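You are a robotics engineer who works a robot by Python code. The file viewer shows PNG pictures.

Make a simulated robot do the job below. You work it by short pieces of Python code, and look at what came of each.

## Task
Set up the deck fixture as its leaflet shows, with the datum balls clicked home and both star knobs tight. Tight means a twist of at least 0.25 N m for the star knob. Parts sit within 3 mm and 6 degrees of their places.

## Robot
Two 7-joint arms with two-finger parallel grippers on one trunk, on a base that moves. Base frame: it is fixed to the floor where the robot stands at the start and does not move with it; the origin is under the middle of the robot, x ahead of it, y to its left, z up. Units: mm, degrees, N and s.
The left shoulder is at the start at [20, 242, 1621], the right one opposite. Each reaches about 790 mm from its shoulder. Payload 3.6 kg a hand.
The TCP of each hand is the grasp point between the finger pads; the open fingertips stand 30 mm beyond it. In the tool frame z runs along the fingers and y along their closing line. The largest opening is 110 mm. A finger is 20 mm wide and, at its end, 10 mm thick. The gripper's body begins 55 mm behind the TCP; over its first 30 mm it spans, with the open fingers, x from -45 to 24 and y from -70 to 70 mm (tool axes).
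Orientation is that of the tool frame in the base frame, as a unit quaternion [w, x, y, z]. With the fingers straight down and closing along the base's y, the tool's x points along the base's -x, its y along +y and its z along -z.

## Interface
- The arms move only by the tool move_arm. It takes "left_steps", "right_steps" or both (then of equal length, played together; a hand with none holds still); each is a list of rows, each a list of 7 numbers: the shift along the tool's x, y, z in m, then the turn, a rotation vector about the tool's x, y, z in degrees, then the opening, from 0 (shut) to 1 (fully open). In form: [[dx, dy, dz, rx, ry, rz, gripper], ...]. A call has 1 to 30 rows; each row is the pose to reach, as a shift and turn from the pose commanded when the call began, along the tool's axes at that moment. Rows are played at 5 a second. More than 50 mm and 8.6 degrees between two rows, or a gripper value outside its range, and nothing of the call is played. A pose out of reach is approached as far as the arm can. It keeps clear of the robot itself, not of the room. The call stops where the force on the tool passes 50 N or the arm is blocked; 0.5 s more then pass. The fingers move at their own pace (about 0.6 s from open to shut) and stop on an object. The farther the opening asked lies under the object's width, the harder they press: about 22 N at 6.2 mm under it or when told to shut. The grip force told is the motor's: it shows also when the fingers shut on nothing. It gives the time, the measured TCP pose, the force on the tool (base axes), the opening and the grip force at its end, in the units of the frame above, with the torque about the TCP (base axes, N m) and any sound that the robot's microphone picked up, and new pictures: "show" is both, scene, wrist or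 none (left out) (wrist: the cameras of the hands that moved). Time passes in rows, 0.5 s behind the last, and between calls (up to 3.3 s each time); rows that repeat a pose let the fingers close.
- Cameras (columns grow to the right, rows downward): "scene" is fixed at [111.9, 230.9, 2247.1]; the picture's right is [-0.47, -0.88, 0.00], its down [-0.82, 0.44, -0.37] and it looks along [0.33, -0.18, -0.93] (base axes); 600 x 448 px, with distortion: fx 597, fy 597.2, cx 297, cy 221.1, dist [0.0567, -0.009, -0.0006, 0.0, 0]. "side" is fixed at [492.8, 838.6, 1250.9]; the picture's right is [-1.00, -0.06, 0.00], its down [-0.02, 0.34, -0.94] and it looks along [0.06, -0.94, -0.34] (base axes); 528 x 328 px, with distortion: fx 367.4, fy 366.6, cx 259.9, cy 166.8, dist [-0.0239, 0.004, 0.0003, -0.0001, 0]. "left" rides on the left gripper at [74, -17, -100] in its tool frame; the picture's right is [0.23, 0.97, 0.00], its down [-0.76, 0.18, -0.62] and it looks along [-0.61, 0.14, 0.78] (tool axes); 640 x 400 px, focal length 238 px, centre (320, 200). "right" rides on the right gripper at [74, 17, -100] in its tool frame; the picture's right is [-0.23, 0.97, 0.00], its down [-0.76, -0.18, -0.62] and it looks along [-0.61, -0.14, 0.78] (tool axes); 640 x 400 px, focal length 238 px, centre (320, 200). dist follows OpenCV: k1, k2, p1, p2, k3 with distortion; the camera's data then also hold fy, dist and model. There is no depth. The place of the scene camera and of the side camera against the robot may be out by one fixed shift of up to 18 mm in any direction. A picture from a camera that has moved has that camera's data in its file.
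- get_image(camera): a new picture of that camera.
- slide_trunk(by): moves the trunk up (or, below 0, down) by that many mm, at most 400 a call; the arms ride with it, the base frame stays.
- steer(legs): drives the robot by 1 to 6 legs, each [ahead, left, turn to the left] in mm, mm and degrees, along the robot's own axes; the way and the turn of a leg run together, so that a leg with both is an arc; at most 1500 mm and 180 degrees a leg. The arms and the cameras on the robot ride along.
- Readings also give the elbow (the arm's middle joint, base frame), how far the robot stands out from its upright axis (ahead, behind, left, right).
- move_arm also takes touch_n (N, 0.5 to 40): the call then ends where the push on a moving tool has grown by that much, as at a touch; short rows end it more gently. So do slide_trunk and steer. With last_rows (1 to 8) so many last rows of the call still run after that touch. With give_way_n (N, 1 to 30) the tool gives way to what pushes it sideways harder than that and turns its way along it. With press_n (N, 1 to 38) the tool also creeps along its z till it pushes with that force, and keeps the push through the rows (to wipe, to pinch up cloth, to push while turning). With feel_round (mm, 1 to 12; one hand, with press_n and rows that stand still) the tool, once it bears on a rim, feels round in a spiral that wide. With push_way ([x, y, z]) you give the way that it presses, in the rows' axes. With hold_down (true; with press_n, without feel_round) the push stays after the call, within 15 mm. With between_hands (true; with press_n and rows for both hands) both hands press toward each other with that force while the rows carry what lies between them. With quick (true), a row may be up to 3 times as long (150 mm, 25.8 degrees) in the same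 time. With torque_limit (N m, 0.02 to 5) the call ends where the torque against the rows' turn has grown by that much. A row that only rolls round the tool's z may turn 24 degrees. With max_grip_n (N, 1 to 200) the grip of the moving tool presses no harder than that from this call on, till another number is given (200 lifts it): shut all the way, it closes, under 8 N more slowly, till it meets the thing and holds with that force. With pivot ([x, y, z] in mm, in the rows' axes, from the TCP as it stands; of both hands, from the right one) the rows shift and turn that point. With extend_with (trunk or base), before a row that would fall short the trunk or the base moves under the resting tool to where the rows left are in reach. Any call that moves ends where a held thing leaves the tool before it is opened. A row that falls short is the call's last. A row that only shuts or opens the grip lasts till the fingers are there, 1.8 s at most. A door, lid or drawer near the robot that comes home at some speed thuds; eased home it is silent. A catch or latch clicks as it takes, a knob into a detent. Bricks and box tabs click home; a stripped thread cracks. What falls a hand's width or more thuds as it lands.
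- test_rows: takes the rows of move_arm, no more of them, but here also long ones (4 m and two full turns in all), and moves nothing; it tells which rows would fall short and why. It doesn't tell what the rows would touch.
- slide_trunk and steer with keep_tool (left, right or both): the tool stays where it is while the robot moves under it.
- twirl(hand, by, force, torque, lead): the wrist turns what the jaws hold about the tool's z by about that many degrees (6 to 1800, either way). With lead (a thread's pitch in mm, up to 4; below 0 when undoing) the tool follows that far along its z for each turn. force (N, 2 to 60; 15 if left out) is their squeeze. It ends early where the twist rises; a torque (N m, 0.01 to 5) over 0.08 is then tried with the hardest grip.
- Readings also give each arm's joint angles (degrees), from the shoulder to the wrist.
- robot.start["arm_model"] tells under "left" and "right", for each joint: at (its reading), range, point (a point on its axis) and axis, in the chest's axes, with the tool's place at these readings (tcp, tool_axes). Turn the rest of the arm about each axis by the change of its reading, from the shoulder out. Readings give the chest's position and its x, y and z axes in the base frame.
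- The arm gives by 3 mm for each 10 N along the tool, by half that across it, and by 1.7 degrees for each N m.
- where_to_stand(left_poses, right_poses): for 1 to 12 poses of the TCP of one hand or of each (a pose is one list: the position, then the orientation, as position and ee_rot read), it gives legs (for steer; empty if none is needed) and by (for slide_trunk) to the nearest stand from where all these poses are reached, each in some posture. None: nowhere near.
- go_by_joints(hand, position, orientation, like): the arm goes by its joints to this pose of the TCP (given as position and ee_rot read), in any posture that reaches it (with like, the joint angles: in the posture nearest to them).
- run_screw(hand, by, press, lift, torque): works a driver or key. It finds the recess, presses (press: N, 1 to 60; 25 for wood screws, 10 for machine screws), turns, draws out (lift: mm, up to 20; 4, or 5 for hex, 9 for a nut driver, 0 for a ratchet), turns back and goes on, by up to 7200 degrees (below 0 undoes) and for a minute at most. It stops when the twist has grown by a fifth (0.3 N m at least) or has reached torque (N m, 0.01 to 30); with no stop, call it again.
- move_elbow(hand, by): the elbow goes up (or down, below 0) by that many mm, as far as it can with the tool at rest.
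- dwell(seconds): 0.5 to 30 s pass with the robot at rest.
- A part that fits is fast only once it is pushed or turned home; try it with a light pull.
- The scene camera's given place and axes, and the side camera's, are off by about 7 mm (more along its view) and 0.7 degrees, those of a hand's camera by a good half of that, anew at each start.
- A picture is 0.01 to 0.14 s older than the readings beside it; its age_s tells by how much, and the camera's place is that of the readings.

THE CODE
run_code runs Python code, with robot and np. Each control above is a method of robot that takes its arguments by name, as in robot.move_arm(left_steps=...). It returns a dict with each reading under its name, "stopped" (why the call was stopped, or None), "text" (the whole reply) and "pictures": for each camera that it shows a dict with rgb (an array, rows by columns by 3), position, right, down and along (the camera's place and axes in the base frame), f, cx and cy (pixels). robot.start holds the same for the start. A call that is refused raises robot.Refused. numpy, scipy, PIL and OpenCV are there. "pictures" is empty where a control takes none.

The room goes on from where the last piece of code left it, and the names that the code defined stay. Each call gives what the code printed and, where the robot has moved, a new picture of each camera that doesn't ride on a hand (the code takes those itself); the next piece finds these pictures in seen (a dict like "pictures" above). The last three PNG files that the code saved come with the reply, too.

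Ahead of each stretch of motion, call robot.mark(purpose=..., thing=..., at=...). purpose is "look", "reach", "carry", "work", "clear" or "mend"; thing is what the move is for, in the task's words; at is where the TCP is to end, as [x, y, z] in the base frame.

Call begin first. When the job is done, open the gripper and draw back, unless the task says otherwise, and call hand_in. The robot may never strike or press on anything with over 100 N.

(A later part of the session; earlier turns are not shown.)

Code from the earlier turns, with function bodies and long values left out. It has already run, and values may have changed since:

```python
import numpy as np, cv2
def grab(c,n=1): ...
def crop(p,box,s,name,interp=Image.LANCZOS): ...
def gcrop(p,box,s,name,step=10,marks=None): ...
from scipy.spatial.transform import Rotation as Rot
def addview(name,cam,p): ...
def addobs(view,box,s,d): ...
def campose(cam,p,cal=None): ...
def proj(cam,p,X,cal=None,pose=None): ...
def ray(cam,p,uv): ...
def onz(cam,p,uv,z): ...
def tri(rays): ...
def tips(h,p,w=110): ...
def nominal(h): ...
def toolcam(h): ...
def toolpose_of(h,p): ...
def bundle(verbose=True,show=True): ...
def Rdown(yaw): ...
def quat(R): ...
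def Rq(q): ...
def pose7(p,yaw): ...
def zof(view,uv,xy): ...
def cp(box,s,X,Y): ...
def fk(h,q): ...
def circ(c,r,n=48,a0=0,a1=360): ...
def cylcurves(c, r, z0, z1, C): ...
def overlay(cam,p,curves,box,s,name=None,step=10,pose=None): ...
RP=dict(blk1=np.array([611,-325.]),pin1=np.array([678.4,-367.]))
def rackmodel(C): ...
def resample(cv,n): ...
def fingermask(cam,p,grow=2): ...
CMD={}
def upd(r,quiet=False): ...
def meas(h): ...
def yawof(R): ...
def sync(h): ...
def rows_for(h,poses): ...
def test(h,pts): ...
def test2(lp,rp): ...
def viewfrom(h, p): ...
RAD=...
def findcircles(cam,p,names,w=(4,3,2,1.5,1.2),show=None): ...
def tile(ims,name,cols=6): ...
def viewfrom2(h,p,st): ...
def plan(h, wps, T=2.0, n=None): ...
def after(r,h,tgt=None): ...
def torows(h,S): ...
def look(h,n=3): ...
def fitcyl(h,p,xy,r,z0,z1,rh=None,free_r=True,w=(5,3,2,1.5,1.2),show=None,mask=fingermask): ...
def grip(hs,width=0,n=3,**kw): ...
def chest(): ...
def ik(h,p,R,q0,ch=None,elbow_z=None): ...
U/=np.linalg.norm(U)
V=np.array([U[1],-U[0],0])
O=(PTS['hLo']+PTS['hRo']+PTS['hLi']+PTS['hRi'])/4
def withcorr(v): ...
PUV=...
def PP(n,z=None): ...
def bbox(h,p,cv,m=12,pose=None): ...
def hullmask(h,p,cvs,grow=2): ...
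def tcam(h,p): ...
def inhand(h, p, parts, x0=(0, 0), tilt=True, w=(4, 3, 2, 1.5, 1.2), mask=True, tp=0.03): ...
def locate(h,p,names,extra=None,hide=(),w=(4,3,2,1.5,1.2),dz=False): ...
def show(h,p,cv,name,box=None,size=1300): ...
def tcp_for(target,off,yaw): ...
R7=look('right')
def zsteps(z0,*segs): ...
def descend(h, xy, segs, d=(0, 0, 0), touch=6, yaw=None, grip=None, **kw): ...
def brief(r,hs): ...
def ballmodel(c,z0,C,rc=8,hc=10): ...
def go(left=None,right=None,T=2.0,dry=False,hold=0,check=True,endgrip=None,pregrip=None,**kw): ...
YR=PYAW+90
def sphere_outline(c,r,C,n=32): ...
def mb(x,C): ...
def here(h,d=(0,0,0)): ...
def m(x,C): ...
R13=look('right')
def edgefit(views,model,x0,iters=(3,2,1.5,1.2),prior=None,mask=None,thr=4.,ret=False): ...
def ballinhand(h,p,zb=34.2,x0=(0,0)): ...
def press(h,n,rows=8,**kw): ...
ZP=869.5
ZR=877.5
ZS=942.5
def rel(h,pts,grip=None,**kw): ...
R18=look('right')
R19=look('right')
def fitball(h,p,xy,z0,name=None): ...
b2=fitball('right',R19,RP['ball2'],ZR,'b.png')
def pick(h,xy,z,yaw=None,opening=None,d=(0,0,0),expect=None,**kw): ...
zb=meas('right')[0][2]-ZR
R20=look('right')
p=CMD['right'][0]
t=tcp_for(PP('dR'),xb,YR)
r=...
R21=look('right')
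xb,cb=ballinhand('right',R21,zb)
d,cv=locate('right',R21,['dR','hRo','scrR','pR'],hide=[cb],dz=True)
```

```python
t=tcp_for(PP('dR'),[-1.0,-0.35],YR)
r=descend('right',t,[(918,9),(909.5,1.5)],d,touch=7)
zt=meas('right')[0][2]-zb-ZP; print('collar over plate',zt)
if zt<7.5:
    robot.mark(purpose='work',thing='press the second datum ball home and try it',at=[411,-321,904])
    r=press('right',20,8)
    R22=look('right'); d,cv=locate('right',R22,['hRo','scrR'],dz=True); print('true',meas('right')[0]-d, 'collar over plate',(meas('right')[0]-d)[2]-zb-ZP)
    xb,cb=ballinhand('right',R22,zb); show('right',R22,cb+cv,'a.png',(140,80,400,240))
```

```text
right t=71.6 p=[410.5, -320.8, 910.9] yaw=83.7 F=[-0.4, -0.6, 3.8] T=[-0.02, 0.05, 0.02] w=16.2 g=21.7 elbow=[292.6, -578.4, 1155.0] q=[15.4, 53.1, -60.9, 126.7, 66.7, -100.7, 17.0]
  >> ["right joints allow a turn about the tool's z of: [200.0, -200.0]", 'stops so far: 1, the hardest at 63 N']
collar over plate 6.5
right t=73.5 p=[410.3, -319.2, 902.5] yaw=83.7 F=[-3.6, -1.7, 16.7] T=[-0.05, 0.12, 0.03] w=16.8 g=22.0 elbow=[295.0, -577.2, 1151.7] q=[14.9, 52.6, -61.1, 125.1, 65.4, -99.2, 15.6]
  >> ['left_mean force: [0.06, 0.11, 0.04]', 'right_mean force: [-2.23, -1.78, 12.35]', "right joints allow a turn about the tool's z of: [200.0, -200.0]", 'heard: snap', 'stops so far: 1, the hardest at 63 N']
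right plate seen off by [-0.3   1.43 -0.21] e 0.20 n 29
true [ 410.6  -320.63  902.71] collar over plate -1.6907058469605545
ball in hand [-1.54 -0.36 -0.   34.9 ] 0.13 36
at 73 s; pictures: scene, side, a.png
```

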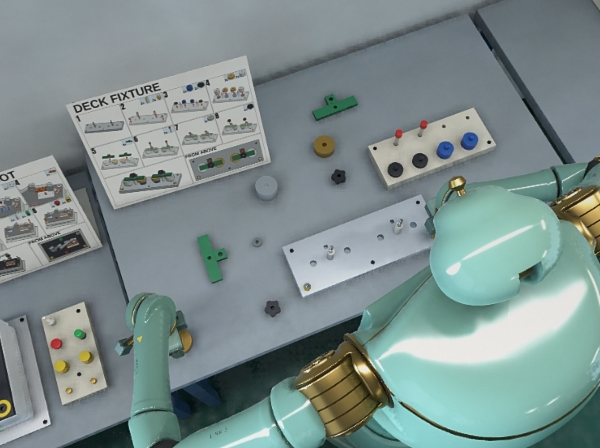

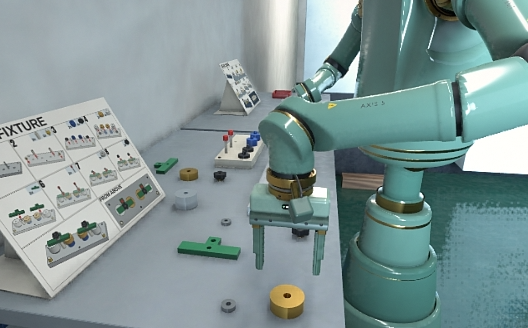

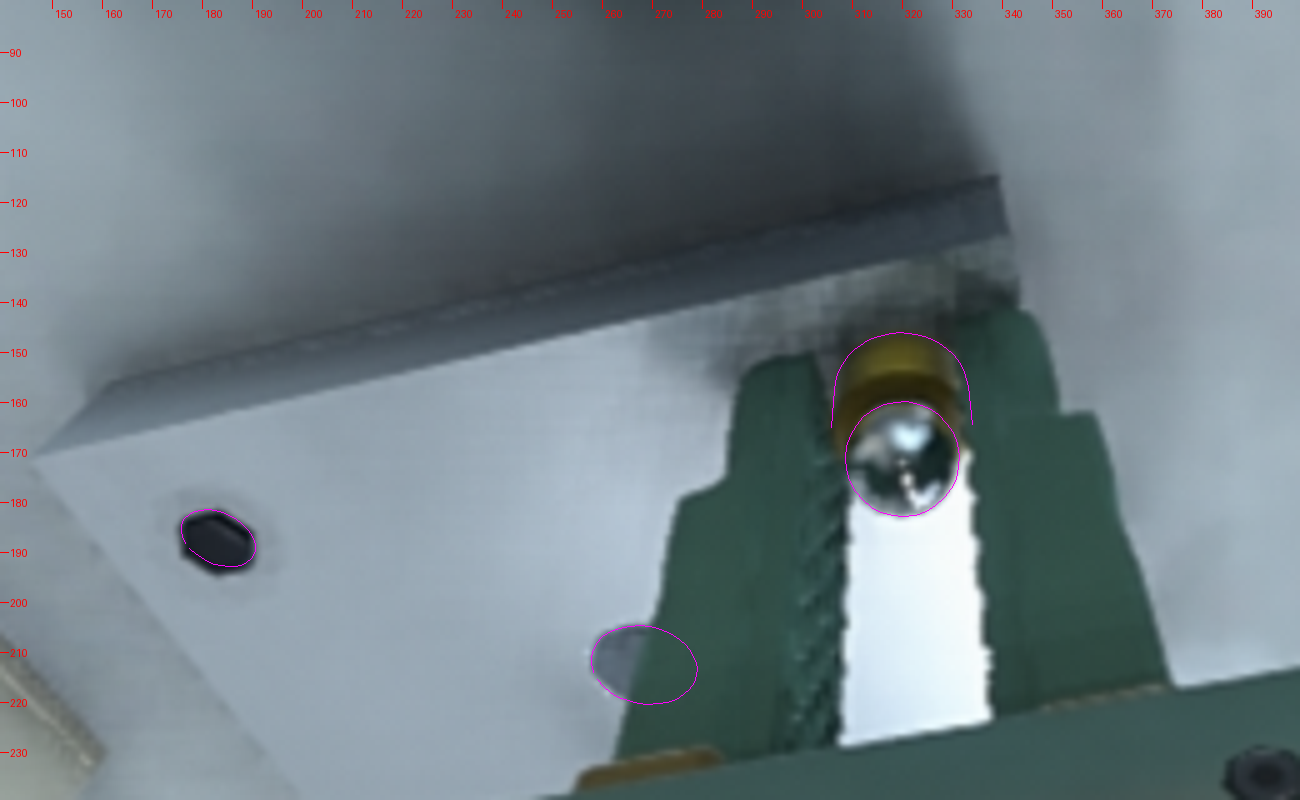

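```python
r=rel('right',[(0,0,2.5),(0,0,5),(0,0,6.6),(0,0,7.5),(0,0,7.5),(0,0,7.5)])
R23=look('right'); d,cv=locate('right',R23,['hRo','scrR'],dz=True); print('true',meas('right')[0]-d)
xb,cb=ballinhand('right',R23,zb)
```

```text
right t=74.7 p=[410.4, -319.2, 902.5] yaw=83.7 F=[-2.1, 1.2, -2.2] T=[0.06, 0.07, -0.02] w=16.7 g=22.1 elbow=[295.0, -577.2, 1151.7] q=[14.9, 52.6, -61.1, 125.2, 65.4, -99.2, 15.8]
  >> ['left_mean force: [-0.36, 0.17, -0.31]', 'right_mean force: [-2.38, 0.78, -2.34]', "right joints allow a turn about the tool's z of: [200.0, -200.0]", 'stops so far: 1, the hardest at 63 N']
right plate seen off by [-0.3   1.54 -0.17] e 0.17 n 24
true [ 410.7  -320.74  902.67]
ball in hand [-1.65 -0.49  0.   34.9 ] 0.09 32
at 75 s; pictures: scene, side
```

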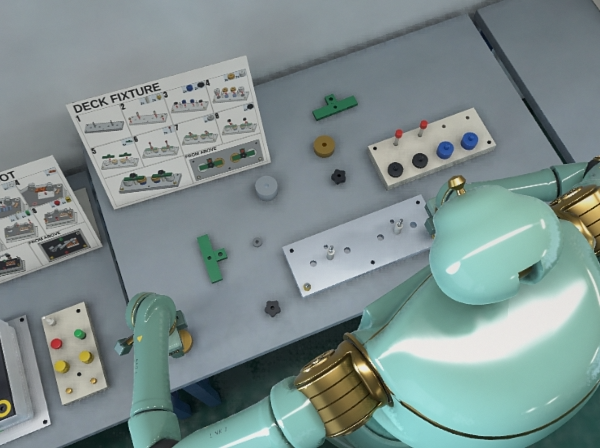

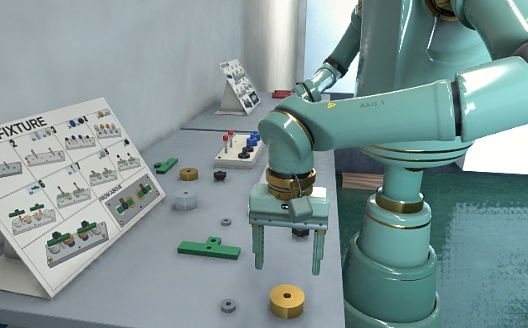

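```python
def brief(r,hs):
    for h in hs:
        print(f"{h} t={r['time']} p={r[h+'_position']} yaw={yawof(Rq(r[h+'_ee_rot'])):.1f} F={r[h+'_wrist_force']} T={r[h+'_wrist_torque']} w={r[h+'_width']} g={r[h+'_gripper_force']} elbow={r[h+'_elbow']} q={r[h+'_joint angles']}")
    known=('time','left_','right_','trunk travel','robot x','stands out','chest ','stops so far','left joints allow','right joints allow')
    ex=[l for l in r['text'].split('\n') if not l.startswith(known) or ('mean' in l and l.split('_')[0] in hs)]
    if ex or r['stopped']: print('  >>',ex if ex else r['stopped'])
def fitparts(h,p,xy,parts,name=None,w=(6,4,3,2,1.5,1.2),freez=False):
    def m(x,C):
        cv=[]
        for r,z0,z1,kind in parts:
            c=cylcurves(x[:2],r,z0+x[2],z1+x[2],C); cv+= c if kind=='all' else c[:1] if kind=='top' else c[1:] if kind=='low' else c[2:]
        return cv
    x,e,k=edgefit([(h,p,None)],m,[xy[0],xy[1],0],prior=[8,8,2 if freez else .01],mask=fingermask,ret=True,iters=w)
    print('part at',x,'off',x[:2]-np.array(xy[:2]),'e %.2f n %d'%(e,k))
    if name: show(h,p,m(x,campose(h,p)[0]),name,size=700)
    return x[:2],e,k
BLUE=lambda z,s=1:[(20,z,z+24*s,'all'),(5.5,z+24*s,z+33*s,'low')]
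p=CMD['right'][0]
robot.mark(purpose='reach',thing='first blue rest',at=[596,-462,915])
r=go(right=[([p[0],p[1],945],YR,36,30),([p[0]+25,p[1]-20,972],YR,45),([*RP['blue1'],972],YR,58),([*RP['blue1'],955],YR,58,20)],pregrip=34)
R24=look('right'); xy,e,k=fitparts('right',R24,RP['blue1'],BLUE(ZR),'b.png'); fitparts('right',R24,xy,BLUE(ZR),freez=True); crop(R24,(0,0,640,300),2.5,'a.png');
```

```text
right t=77.9 p=[598.4, -461.6, 957.2] yaw=84.0 F=[0.1, 0.5, 0.3] T=[0.01, -0.02, -0.02] w=57.5 g=0.1 elbow=[346.3, -594.7, 1207.8] q=[32.7, 57.9, -47.6, 95.4, 90.6, -97.4, -20.8]
part at [ 597.12 -463.07   -0.  ] off [ 1.12 -0.57] e 0.22 n 83
part at [ 597.55 -462.3    -2.54] off [0.44 0.78] e 0.12 n 92
at 78 s; pictures: scene, side, b.png, a.png
```

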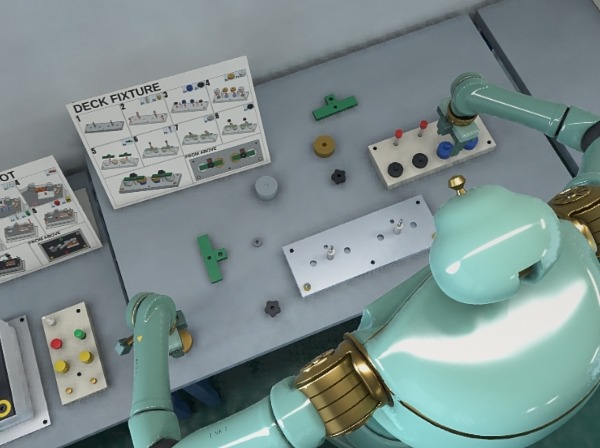

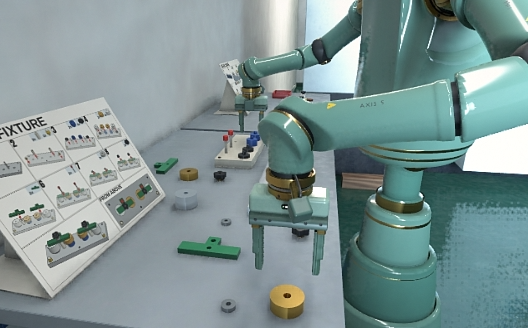

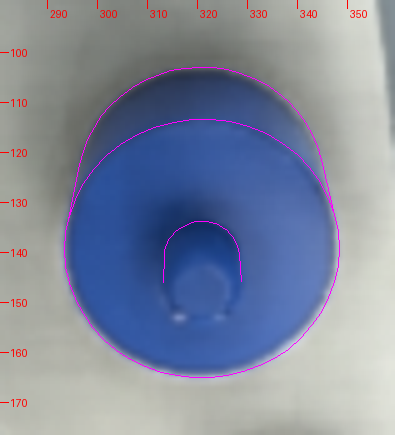

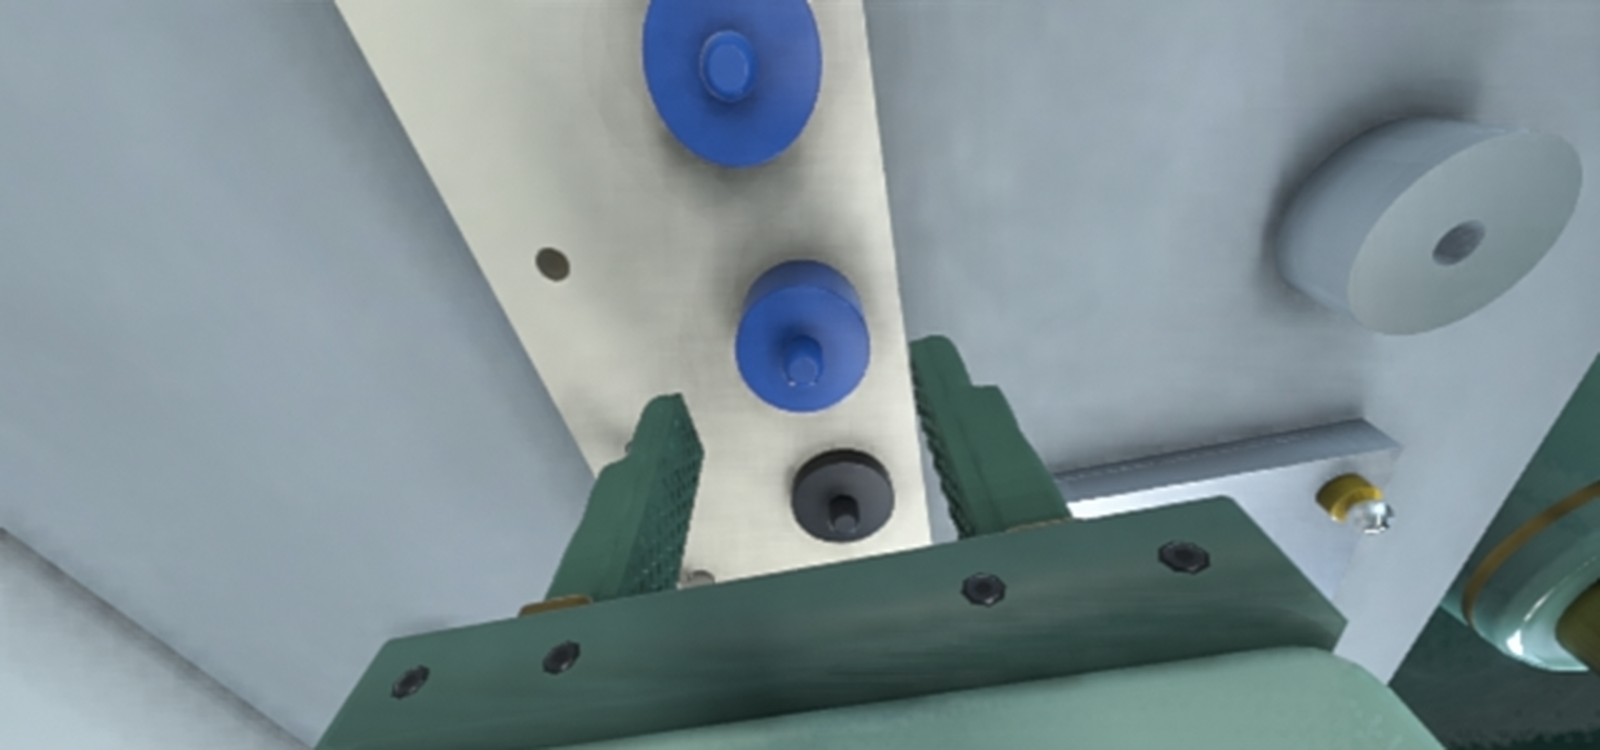

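```python
r=pick('right',[597.4,-462.5],915,YR,54,expect=40)
R25=look('right'); zpick=(meas('right')[0][2]+915)/2
def restinhand(h,p,ztop,H,x0=(0,0),zs=0.7):
    q=tcam(h,p)
    def m(x,C):
        cv=cylcurves(x[:2],20,x[2]+x[3],x[2],C)+cylcurves(x[:2],5.5,x[2],x[2]-9,C)[1:]
        return [c+np.stack([x[4]*(x[2]+x[3]-c[:,2]),0*c[:,0],0*c[:,0]],1) for c in cv]
    x,e,k=edgefit([(h,q,None)],m,[*x0,ztop,H,0],prior=[10,3,zs,2,.005],mask=lambda c,pp:fingermask(c,pp,1),ret=True,iters=(5,4,3,2,1.5,1.2))
    print('rest in hand x,y,ztop,H,tilt',x,e.round(2),k); return x,[p['tcp']+c@p['Rt'].T for c in m(x,campose(h,q)[0])]
xr,cr=restinhand('right',R25,zpick-899.5,23)
p=CMD['right'][0]; t=tcp_for(PP('hLi'),xr,YR)
robot.mark(purpose='carry',thing='first blue rest to the inner left hole',at=[*PP('hLi')[:2],908])
r=go(right=[([p[0],p[1],945],YR,0,15),([p[0]-10,p[1]+10,1012],YR,0),([t[0]+5,t[1]-25,1012],YR,0),([*t,990],YR,0,30),([*t,940],YR,0,22)])
R26=look('right'); xr,cr=restinhand('right',R26,zpick-899.5,23,xr[:2])
d,cv=locate('right',R26,['hLi','hRi','pL','scrF','pR'],hide=[cr],dz=True)
print('true',meas('right')[0]-d,'want',tcp_for(PP('hLi'),xr,YR))
show('right',R26,cr+cv,'a.png',(180,0,460,240)); gcrop(grab('side',3),(255,140,315,200),14,'b.png',5);
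```

```text
right t=80.3 p=[595.1, -462.6, 915.4] yaw=83.4 F=[-0.1, 0.6, -0.8] T=[0.0, 0.0, 0.01] w=53.7 g=0.0 elbow=[346.4, -583.4, 1186.7] q=[29.9, 54.4, -48.0, 89.1, 85.7, -91.2, -25.9]
right t=81.4 p=[595.4, -462.7, 915.3] yaw=83.4 F=[-0.2, 0.2, 0.1] T=[0.0, -0.03, 0.01] w=39.3 g=21.7 elbow=[346.4, -583.4, 1186.7] q=[30.0, 54.4, -48.0, 89.0, 85.7, -91.3, -25.9]
  >> ['right_mean force: [-0.18, -0.02, 0.25]']
rest in hand x,y,ztop,H,tilt [-0.29 -0.31 15.4  23.32 -0.  ] 0.11 69
right t=85.3 p=[481.5, -111.1, 942.0] yaw=84.0 F=[0.2, 0.0, -2.7] T=[0.03, 0.02, 0.01] w=39.2 g=21.7 elbow=[417.3, -392.1, 1119.8] q=[41.3, 15.9, -74.9, 102.0, 82.2, -118.8, 37.5]
rest in hand x,y,ztop,H,tilt [-0.52 -0.44 15.71 23.4  -0.  ] 0.16 81
right plate seen off by [-1.25  0.13  0.28] e 0.21 n 26
true [ 482.75 -111.23  941.72] want [ 483.79 -109.97]
at 85 s; pictures: scene, side, a.png, b.png
```

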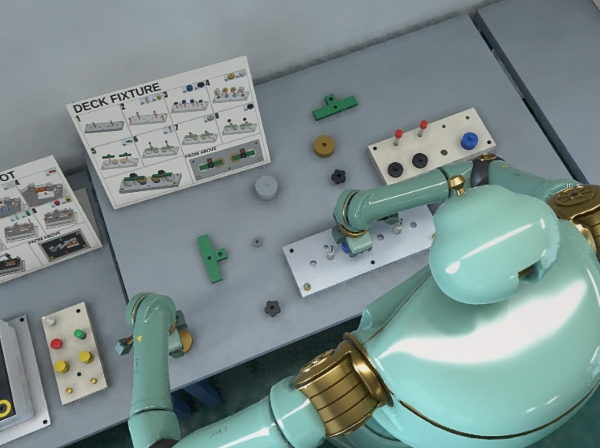

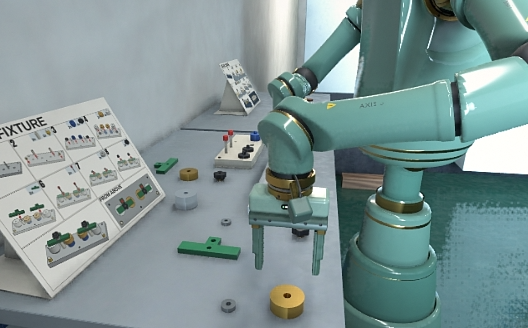

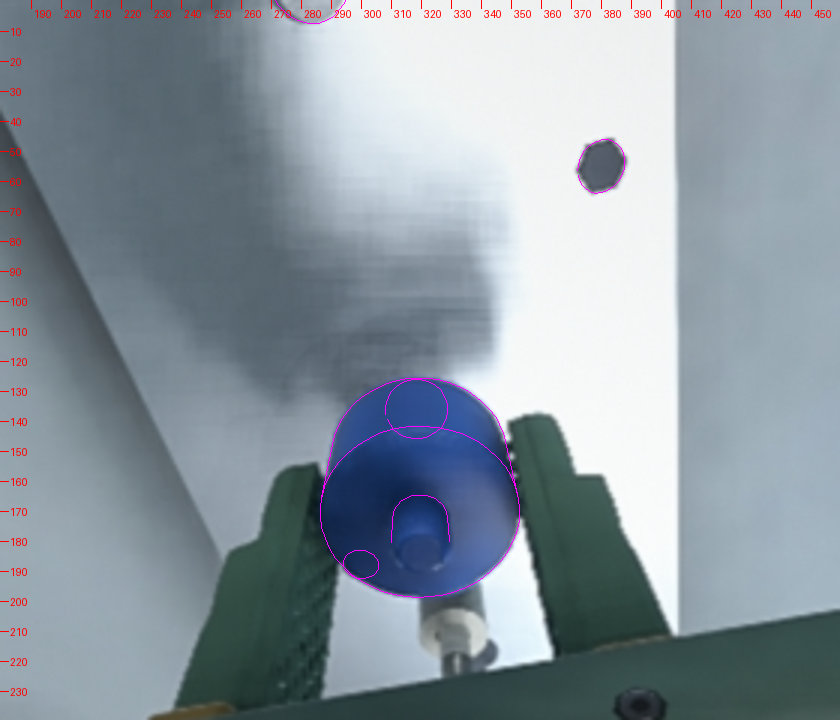

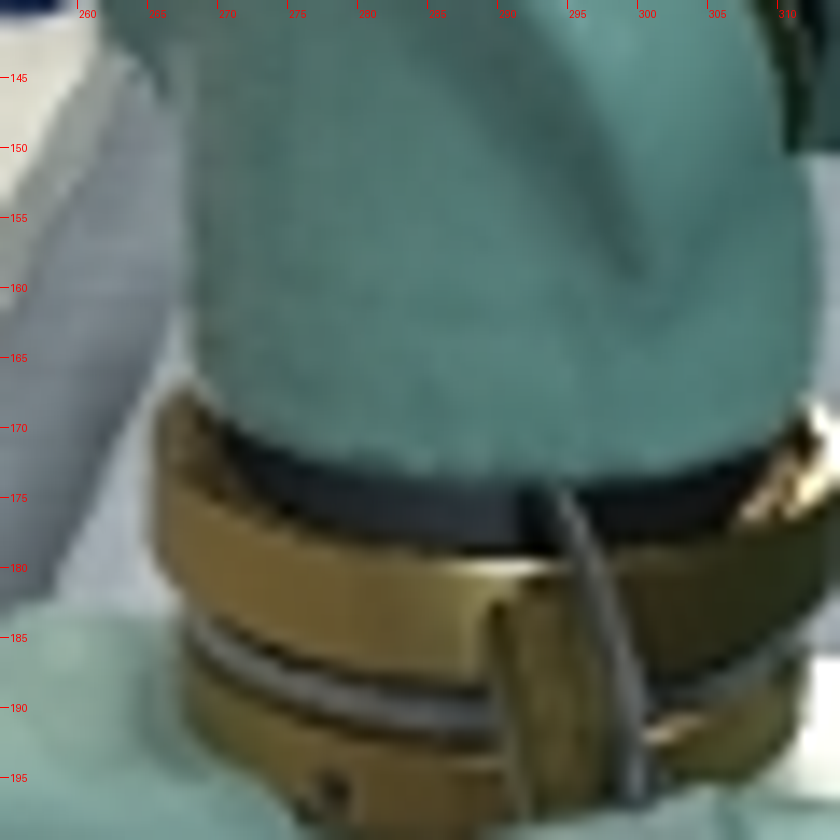

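```python
RAD.update(scrF=5.2,scrL=5.2,scrR=5.2)
def PUVpt(u,v,z=None):
    p=O+U*u+V*v; p[2]=ZP if z is None else z; return p
def locate(h,p,names,extra=None,hide=(),w=(4,3,2,1.5,1.2),dz=True,edges=''):
    T=p['tcp']; E=[]
    for e in edges:
        a,b={'F':((-188,-67.9),(188,-67.9)),'B':((-188,67.9),(188,67.9)),'L':((190.1,-66),(190.1,66)),'R':((-190.1,-66),(-190.1,66))}[e]
        L=np.linspace(PUVpt(*a),PUVpt(*b),75 if e in'FB' else 27); C,R=campose(h,p); L=L[((L-C)@R[:,2]>60)&(np.linalg.norm(L[:,:2]-T[:2],axis=1)<150)]
        if len(L)>2: E.append(L)
    def m(x,C):
        d=np.array([x[0],x[1],x[2]]); cv=list(E)
        for n in names:
            if n.startswith('stud'): cv+=cylcurves(PP(n),3.75,ZP+42,ZS,C)[2:]
            else: cv.append(circ(PP(n),RAD[n],32))
        if extra: cv+=extra(C)
        Rz=Rot.from_euler('z',x[3],degrees=True).as_matrix()
        return [(c-T)@Rz.T+T+d for c in cv]
    M=fingermask(h,p)|(hullmask(h,p,hide) if len(hide) else False)
    x,e,k=edgefit([(h,p,None)],m,[0,0,0,0],prior=[2,2,0.8 if dz else 0.01,0.12],mask=lambda c,pp:M,ret=True,iters=w)
    print(h,'plate seen off by',x,'e %.2f n %d'%(e,k)); return x[:3],m(x,campose(h,p)[0])
d,cv=locate('right',R26,['hRi','scrF'],hide=[cr],edges='FB')
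t=tcp_for(PP('hLi'),xr,YR); print('true',meas('right')[0]-d,'want',t)
show('right',R26,cr+cv,'a.png',(150,0,460,240))
# check of this method on an earlier picture with more holes
locate('right',R7,['hRo','hRi','scrR','hLi','dR'],hide=[]); locate('right',R7,['scrR'],edges='FBR');
locate('right',R13,['dL','hLo','scrL']); locate('right',R13,['scrL'],edges='FBL');
```

```text
right plate seen off by [-0.61  0.1   1.06  0.01] e 0.10 n 75
true [ 482.11 -111.2   940.94] want [ 483.79 -109.97]
right plate seen off by [-0.67 -0.25 -0.85 -0.02] e 0.13 n 140
right plate seen off by [-0.84 -0.07 -0.54 -0.06] e 0.15 n 109
right plate seen off by [ 0.28  0.76 -0.14  0.04] e 0.11 n 82
right plate seen off by [ 0.24  0.77 -0.21  0.02] e 0.11 n 67
at 85 s; pictures: a.png
```

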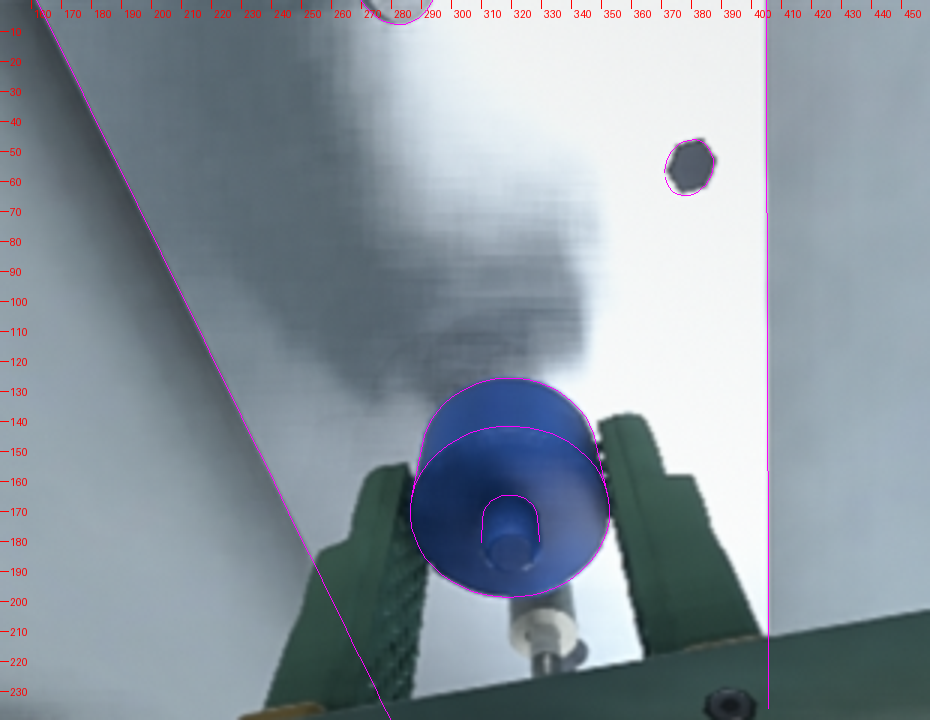

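```python
PUV['scrF']=(0,-52)
r=descend('right',t,[(934,3.5),(916,2.2),(912,4),(906.5,1.6)],d,touch=8)
R27=look('right'); xr2,cr=restinhand('right',R27,zpick-899.5,23,xr[:2]); d,cv=locate('right',R27,['hRi','scrF'],hide=[cr],edges='FB')
print('true',meas('right')[0]-d,'want',t)
show('right',R27,cr+cv,'a.png',(150,0,460,240));
```

```text
right t=88.7 p=[483.3, -109.4, 907.5] yaw=84.0 F=[0.2, 1.6, -2.6] T=[0.08, 0.01, 0.02] w=39.2 g=22.3 elbow=[404.7, -388.9, 1109.7] q=[38.6, 15.0, -75.3, 96.5, 75.4, -112.0, 30.9]
rest in hand x,y,ztop,H,tilt [-0.42 -0.26 15.45 23.51 -0.  ] 0.15 82
right plate seen off by [-0.99  0.32 -0.18  0.04] e 0.17 n 59
true [ 484.29 -109.72  907.68] want [ 483.79 -109.97]
at 89 s; pictures: scene, side, a.png
```

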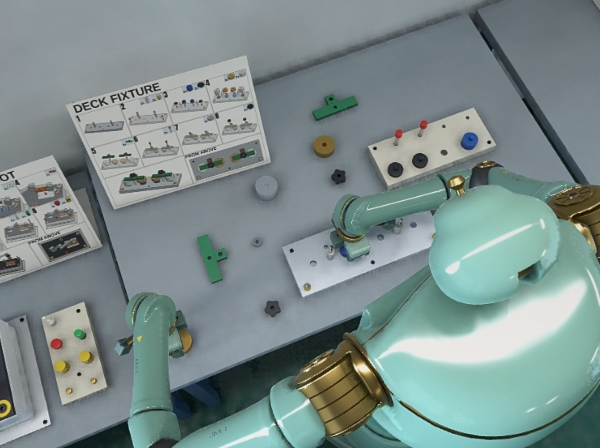

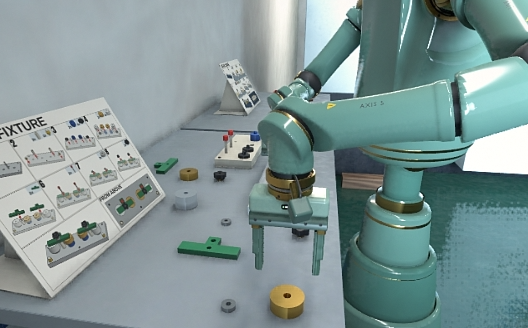

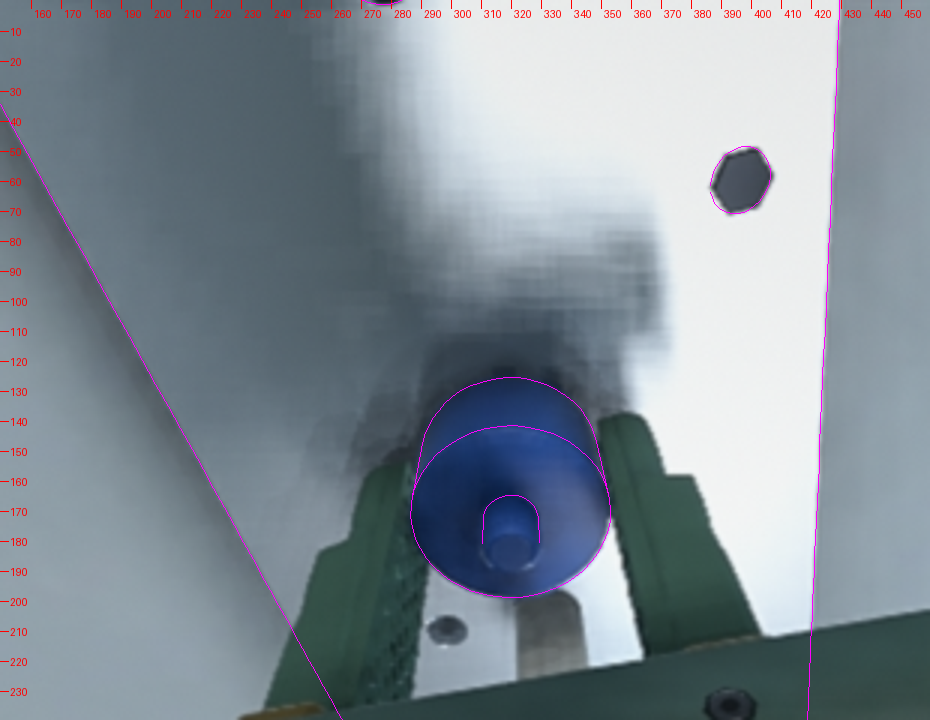

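```python
r=rel('right',[(0,0,-1),(0,0,-2),(0,0,-3)],touch_n=5)
R27=look('right'); d,cv=locate('right',R27,['hRi','scrF'],hide=[cr],edges='FB'); print('true',meas('right')[0]-d)
```

```text
right t=89.8 p=[484.2, -109.0, 906.6] yaw=83.8 F=[-0.1, 1.2, -1.5] T=[0.0, 0.04, 0.01] w=39.2 g=22.2 elbow=[407.2, -389.4, 1109.4] q=[38.6, 14.9, -75.3, 96.2, 75.4, -112.0, 30.9]
  >> ["stopped in row 3 (right hand): the force on the tool changed by as much as was asked; the commanded pose now lies on the row's line, as far along as the tool got"]
right plate seen off by [ 0.    0.92 -0.36 -0.04] e 0.15 n 68
true [ 484.2  -109.92  906.96]
at 90 s; pictures: scene, side
```

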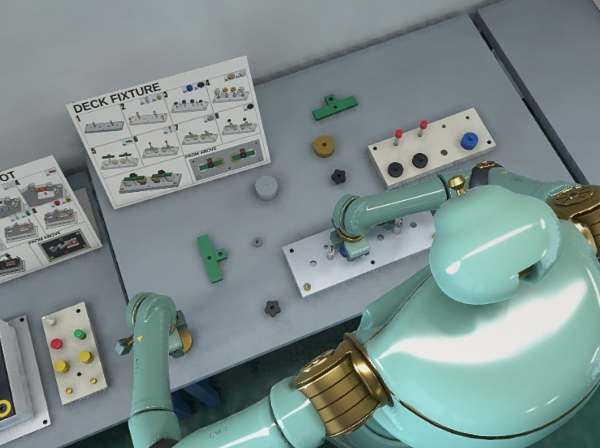

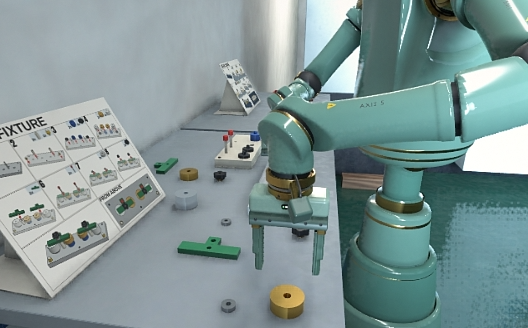

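```python
BLUE=lambda z:[(20,z-1,z+22.2,'all'),(5.5,z+22.2,z+31,'low')]
p=CMD['right'][0]
robot.mark(purpose='reach',thing='second blue rest',at=[589,-532,915])
r=go(right=[([p[0],p[1],985],YR,58,32),([p[0]+15,p[1]-40,992],YR,58),([589,-510,985],YR,58),([*RP['blue2'],975],YR,58,30),([*RP['blue2'],955],YR,58,20)],pregrip=56)
R28=look('right'); xy,e,k=fitparts('right',R28,RP['blue2'],BLUE(ZR),'b.png')
assert np.linalg.norm(xy-RP['blue2'])<4 and e<0.3 and k>60
r=pick('right',xy,915,YR,54,expect=40)
zpick=(meas('right')[0][2]+915)/2; R29=look('right'); xr,cr=restinhand('right',R29,zpick-899.5,23)
p=CMD['right'][0]; t=tcp_for(PP('hRi'),xr,YR)
robot.mark(purpose='carry',thing='second blue rest to the inner right hole',at=[*PP('hRi')[:2],907])
r=go(right=[([p[0],p[1],945],YR,0,15),([p[0]-10,p[1]+15,1012],YR,0),([t[0]+8,t[1]-15,1012],YR,0),([*t,992],YR,0,30),([*t,940],YR,0,22)])
R30=look('right'); xr,cr=restinhand('right',R30,zpick-899.5,23,xr[:2])
slv=lambda n: (lambda C: cylcurves(PP(n),9,ZP,ZP+40,C))
d,cv=locate('right',R30,['scrF','pR'],hide=[cr],edges='FB')
t=tcp_for(PP('hRi'),xr,YR); print('true',meas('right')[0]-d,'want',t)
show('right',R30,cr+cv,'a.png',(150,0,480,240));
```

```text
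right t=93.9 p=[588.9, -532.8, 956.8] yaw=84.0 F=[-0.3, -0.4, -0.3] T=[-0.04, 0.01, 0.03] w=57.2 g=0.0 elbow=[324.8, -617.4, 1232.6] q=[30.3, 65.1, -46.4, 90.0, 94.1, -89.7, -34.2]
part at [ 587.64 -531.84    0.  ] off [-0.76  0.66] e 0.13 n 97
right t=96.2 p=[588.4, -532.0, 914.6] yaw=83.8 F=[0.1, 0.5, 0.3] T=[0.03, 0.01, -0.01] w=54.1 g=0.1 elbow=[328.0, -608.5, 1211.0] q=[27.9, 61.1, -47.2, 84.8, 88.5, -84.1, -37.8]
right t=97.1 p=[588.7, -532.0, 914.4] yaw=83.5 F=[-0.6, 1.0, 0.9] T=[-0.02, -0.04, -0.02] w=39.5 g=21.8 elbow=[328.6, -606.0, 1207.7] q=[28.0, 61.0, -47.2, 84.6, 88.6, -84.2, -37.4]
  >> ['right_mean force: [-0.53, -0.13, 0.59]']
rest in hand x,y,ztop,H,tilt [ 0.41 -0.29 14.15 22.98 -0.  ] 0.11 82
right t=100.8 p=[474.5, -197.9, 937.8] yaw=83.5 F=[0.0, -0.5, -2.5] T=[-0.03, 0.01, -0.01] w=39.5 g=21.6 elbow=[391.1, -472.1, 1126.6] q=[36.2, 31.0, -71.0, 113.7, 80.8, -116.5, 32.7]
rest in hand x,y,ztop,H,tilt [-0.09 -0.49 14.97 23.42 -0.  ] 0.15 87
right plate seen off by [-0.4   0.61  0.37  0.05] e 0.11 n 99
true [ 474.9  -198.51  937.43] want [ 474. -199.]
at 101 s; pictures: scene, side, b.png, a.png
```

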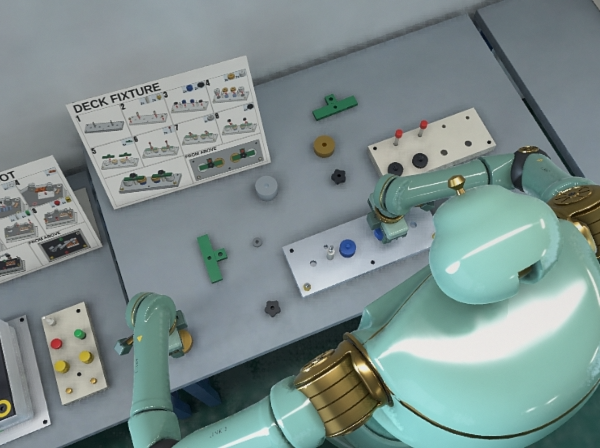

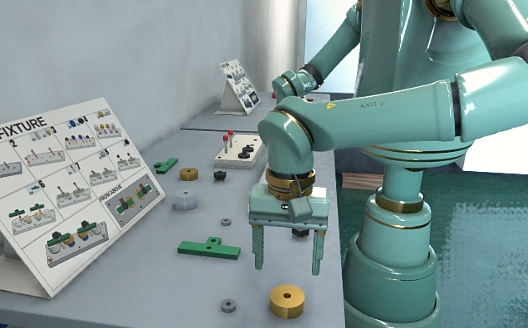

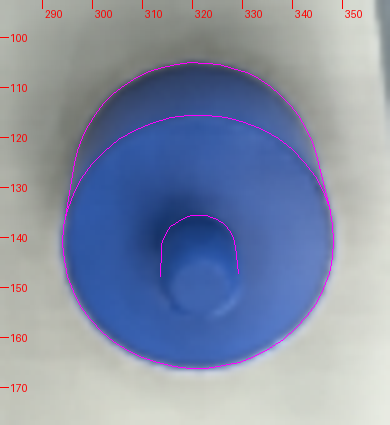

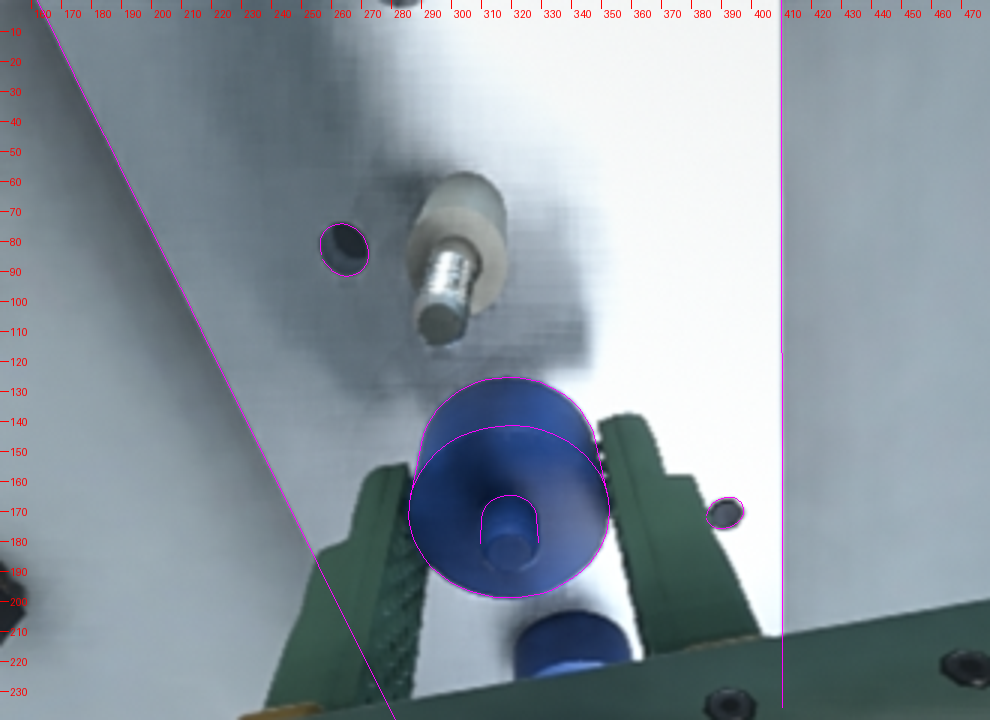

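```python
t=tcp_for(PP('hRi'),[-0.3,-0.25],YR)
r=descend('right',t,[(931,3.5),(916,2.5),(910,4),(903,1.5)],d,touch=7)
R31=look('right'); d,cv=locate('right',R31,['scrF','pR'],hide=[cr],edges='FB'); tr=meas('right')[0]-d; print('true',tr,'want',t)
assert abs(tr[2]-906.3)<1.6
RP['blk1']=np.array([611.4,-323.3]); RP['blk2']=np.array([603.8,-392.9])
BLK=lambda z:[(20,z-1,z+8,'all'),(5.5,z+8,z+17,'low')]
p=CMD['right'][0]
robot.mark(purpose='reach',thing='first black rest',at=[611,-323,910])
r=go(right=[([p[0],p[1],985],YR,58,32),([p[0]+30,p[1]-25,990],YR,58),([*RP['blk1'],975],YR,58,35),([*RP['blk1'],945],YR,56,20)],pregrip=56)
R32=look('right'); xy,e,k=fitparts('right',R32,RP['blk1'],BLK(ZR),'b.png'); fitparts('right',R32,xy,BLK(ZR),freez=True)
crop(R32,(0,0,640,300),2.5,'a.png');
```

```text
right t=104.2 p=[472.6, -197.1, 906.8] yaw=83.5 F=[0.6, 1.6, 3.2] T=[-0.04, -0.17, -0.02] w=39.5 g=22.7 elbow=[379.4, -473.0, 1116.1] q=[33.3, 30.2, -71.3, 108.9, 74.4, -110.1, 26.6]
right plate seen off by [-1.33  1.53  0.7  -0.03] e 0.11 n 81
true [ 473.93 -198.63  906.1 ] want [ 474.22 -199.24]
right t=107.9 p=[613.1, -324.8, 942.3] yaw=83.9 F=[-0.2, -0.6, -0.1] T=[0.02, 0.03, 0.0] w=55.9 g=0.1 elbow=[401.5, -517.9, 1162.1] q=[40.7, 39.8, -56.4, 92.4, 86.5, -106.0, -3.6]
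part at [ 611.11 -323.44   -0.  ] off [-0.29 -0.14] e 0.12 n 99
part at [ 611.13 -323.38   -0.15] off [0.02 0.06] e 0.11 n 109
at 108 s; pictures: scene, side, b.png, a.png
```

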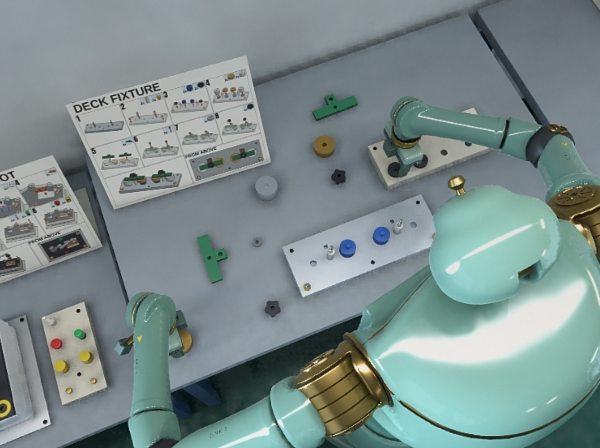

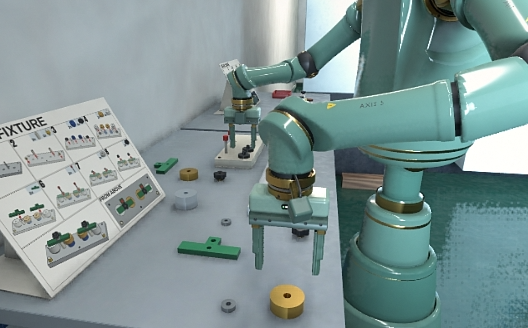

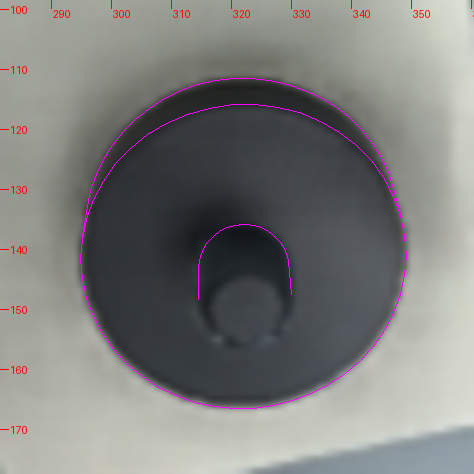

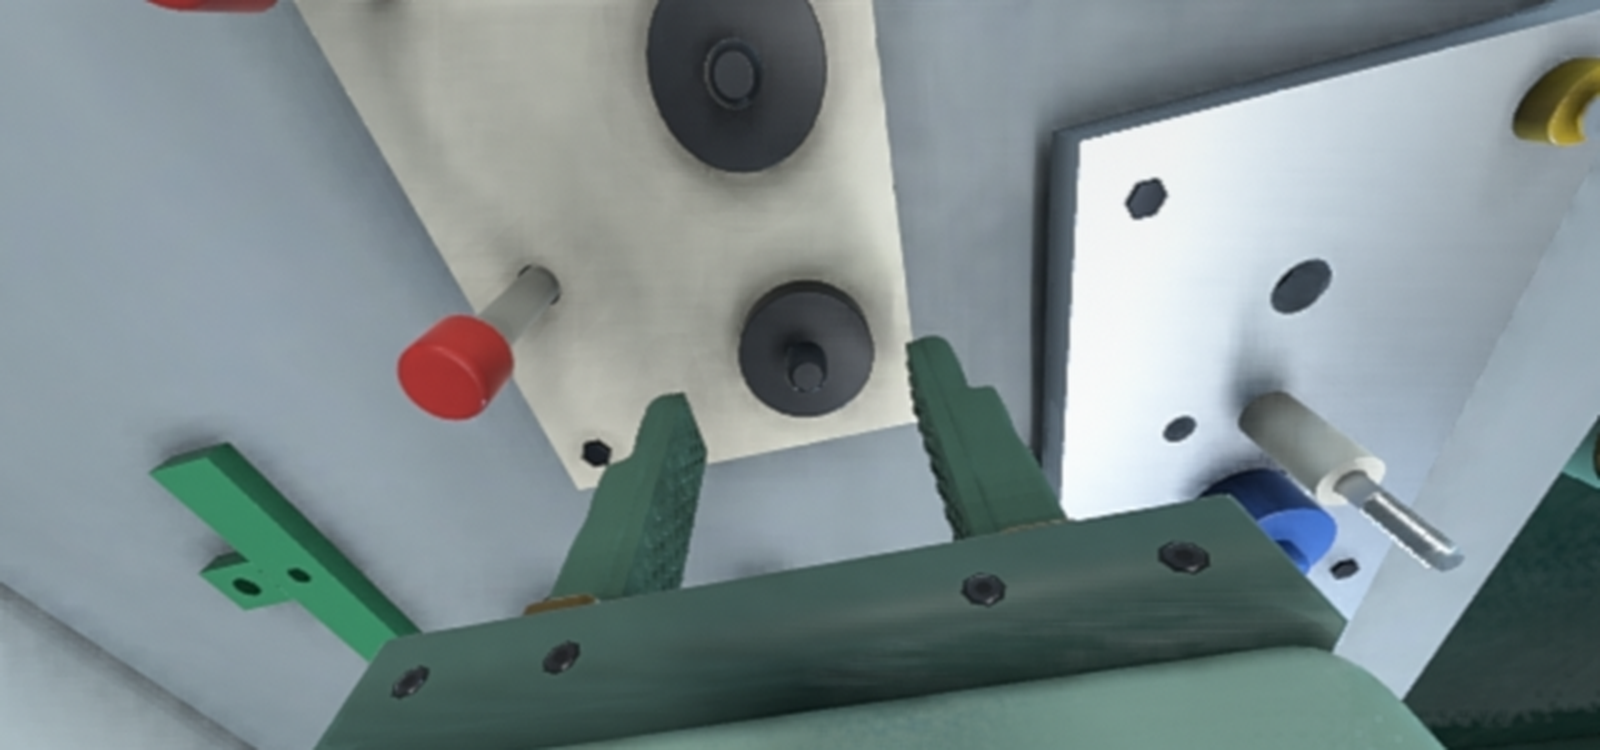

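```python
d,cv=locate('right',R32,['hRo','pR','scrR'],edges='BR')
r=pick('right',xy,910.3+d[2],YR,52,expect=40)
zpick=(meas('right')[0][2]-d[2]+910.3)/2; R33=look('right'); d,cv=locate('right',R33,['hRo','pR','scrR'],edges='BR'); zpick=(meas('right')[0]-d)[2]; print('zpick',zpick)
xr,cr=restinhand('right',R33,zpick-885.7,8.5,zs=.3)
p=CMD['right'][0]; t=tcp_for(PP('hLo'),xr,YR)
robot.mark(purpose='carry',thing='first black rest to the outer left hole',at=[*PP('hLo')[:2],902])
r=go(right=[([p[0],p[1],940],YR,0,15),([p[0]-10,p[1]+15,1005],YR,0),([t[0]+8,t[1]-12,1005],YR,0),([*t,985],YR,0,30),([*t,935],YR,0,22)])
R34=look('right'); xr,cr=restinhand('right',R34,zpick-885.7,8.5,xr[:2],zs=.3)
d,cv=locate('right',R34,['scrL','pL'],hide=[cr],edges='FBL')
t=tcp_for(PP('hLo'),xr,YR); print('true',meas('right')[0]-d,'want',t)
show('right',R34,cr+cv,'a.png',(150,0,480,240));
```

```text
right plate seen off by [-0.49  0.49  0.32  0.06] e 0.14 n 87
right t=109.7 p=[612.8, -324.1, 910.4] yaw=83.8 F=[-0.4, -0.4, 0.0] T=[-0.02, 0.0, -0.03] w=51.9 g=0.1 elbow=[398.9, -508.7, 1153.0] q=[38.4, 37.7, -56.9, 88.3, 81.1, -100.9, -7.3]
right t=110.5 p=[612.9, -323.9, 910.3] yaw=84.0 F=[-1.3, -0.7, 1.6] T=[0.02, 0.01, -0.01] w=39.0 g=21.4 elbow=[393.4, -509.3, 1152.0] q=[38.4, 37.6, -56.9, 88.1, 81.2, -100.9, -7.4]
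  >> ['right_mean force: [-0.48, -0.35, 0.88]']
right plate seen off by [ 0.45 -0.32 -0.14  0.06] e 0.17 n 81
zpick 910.4412654060053
rest in hand x,y,ztop,H,tilt [ 0.17 -0.26 24.82  9.37 -0.  ] 0.12 79
right t=114.2 p=[493.0, -18.3, 934.6] yaw=83.9 F=[0.2, 0.4, -1.7] T=[0.0, 0.0, -0.01] w=39.0 g=22.1 elbow=[428.0, -301.9, 1130.3] q=[45.6, -0.5, -78.3, 82.3, 79.1, -113.1, 34.6]
rest in hand x,y,ztop,H,tilt [ 0.24 -0.17 24.82  9.04 -0.  ] 0.12 73
right plate seen off by [0.24 1.33 0.58 0.12] e 0.10 n 87
true [492.76 -19.63 934.02] want [493.92 -19.78]
at 114 s; pictures: scene, side, a.png
```

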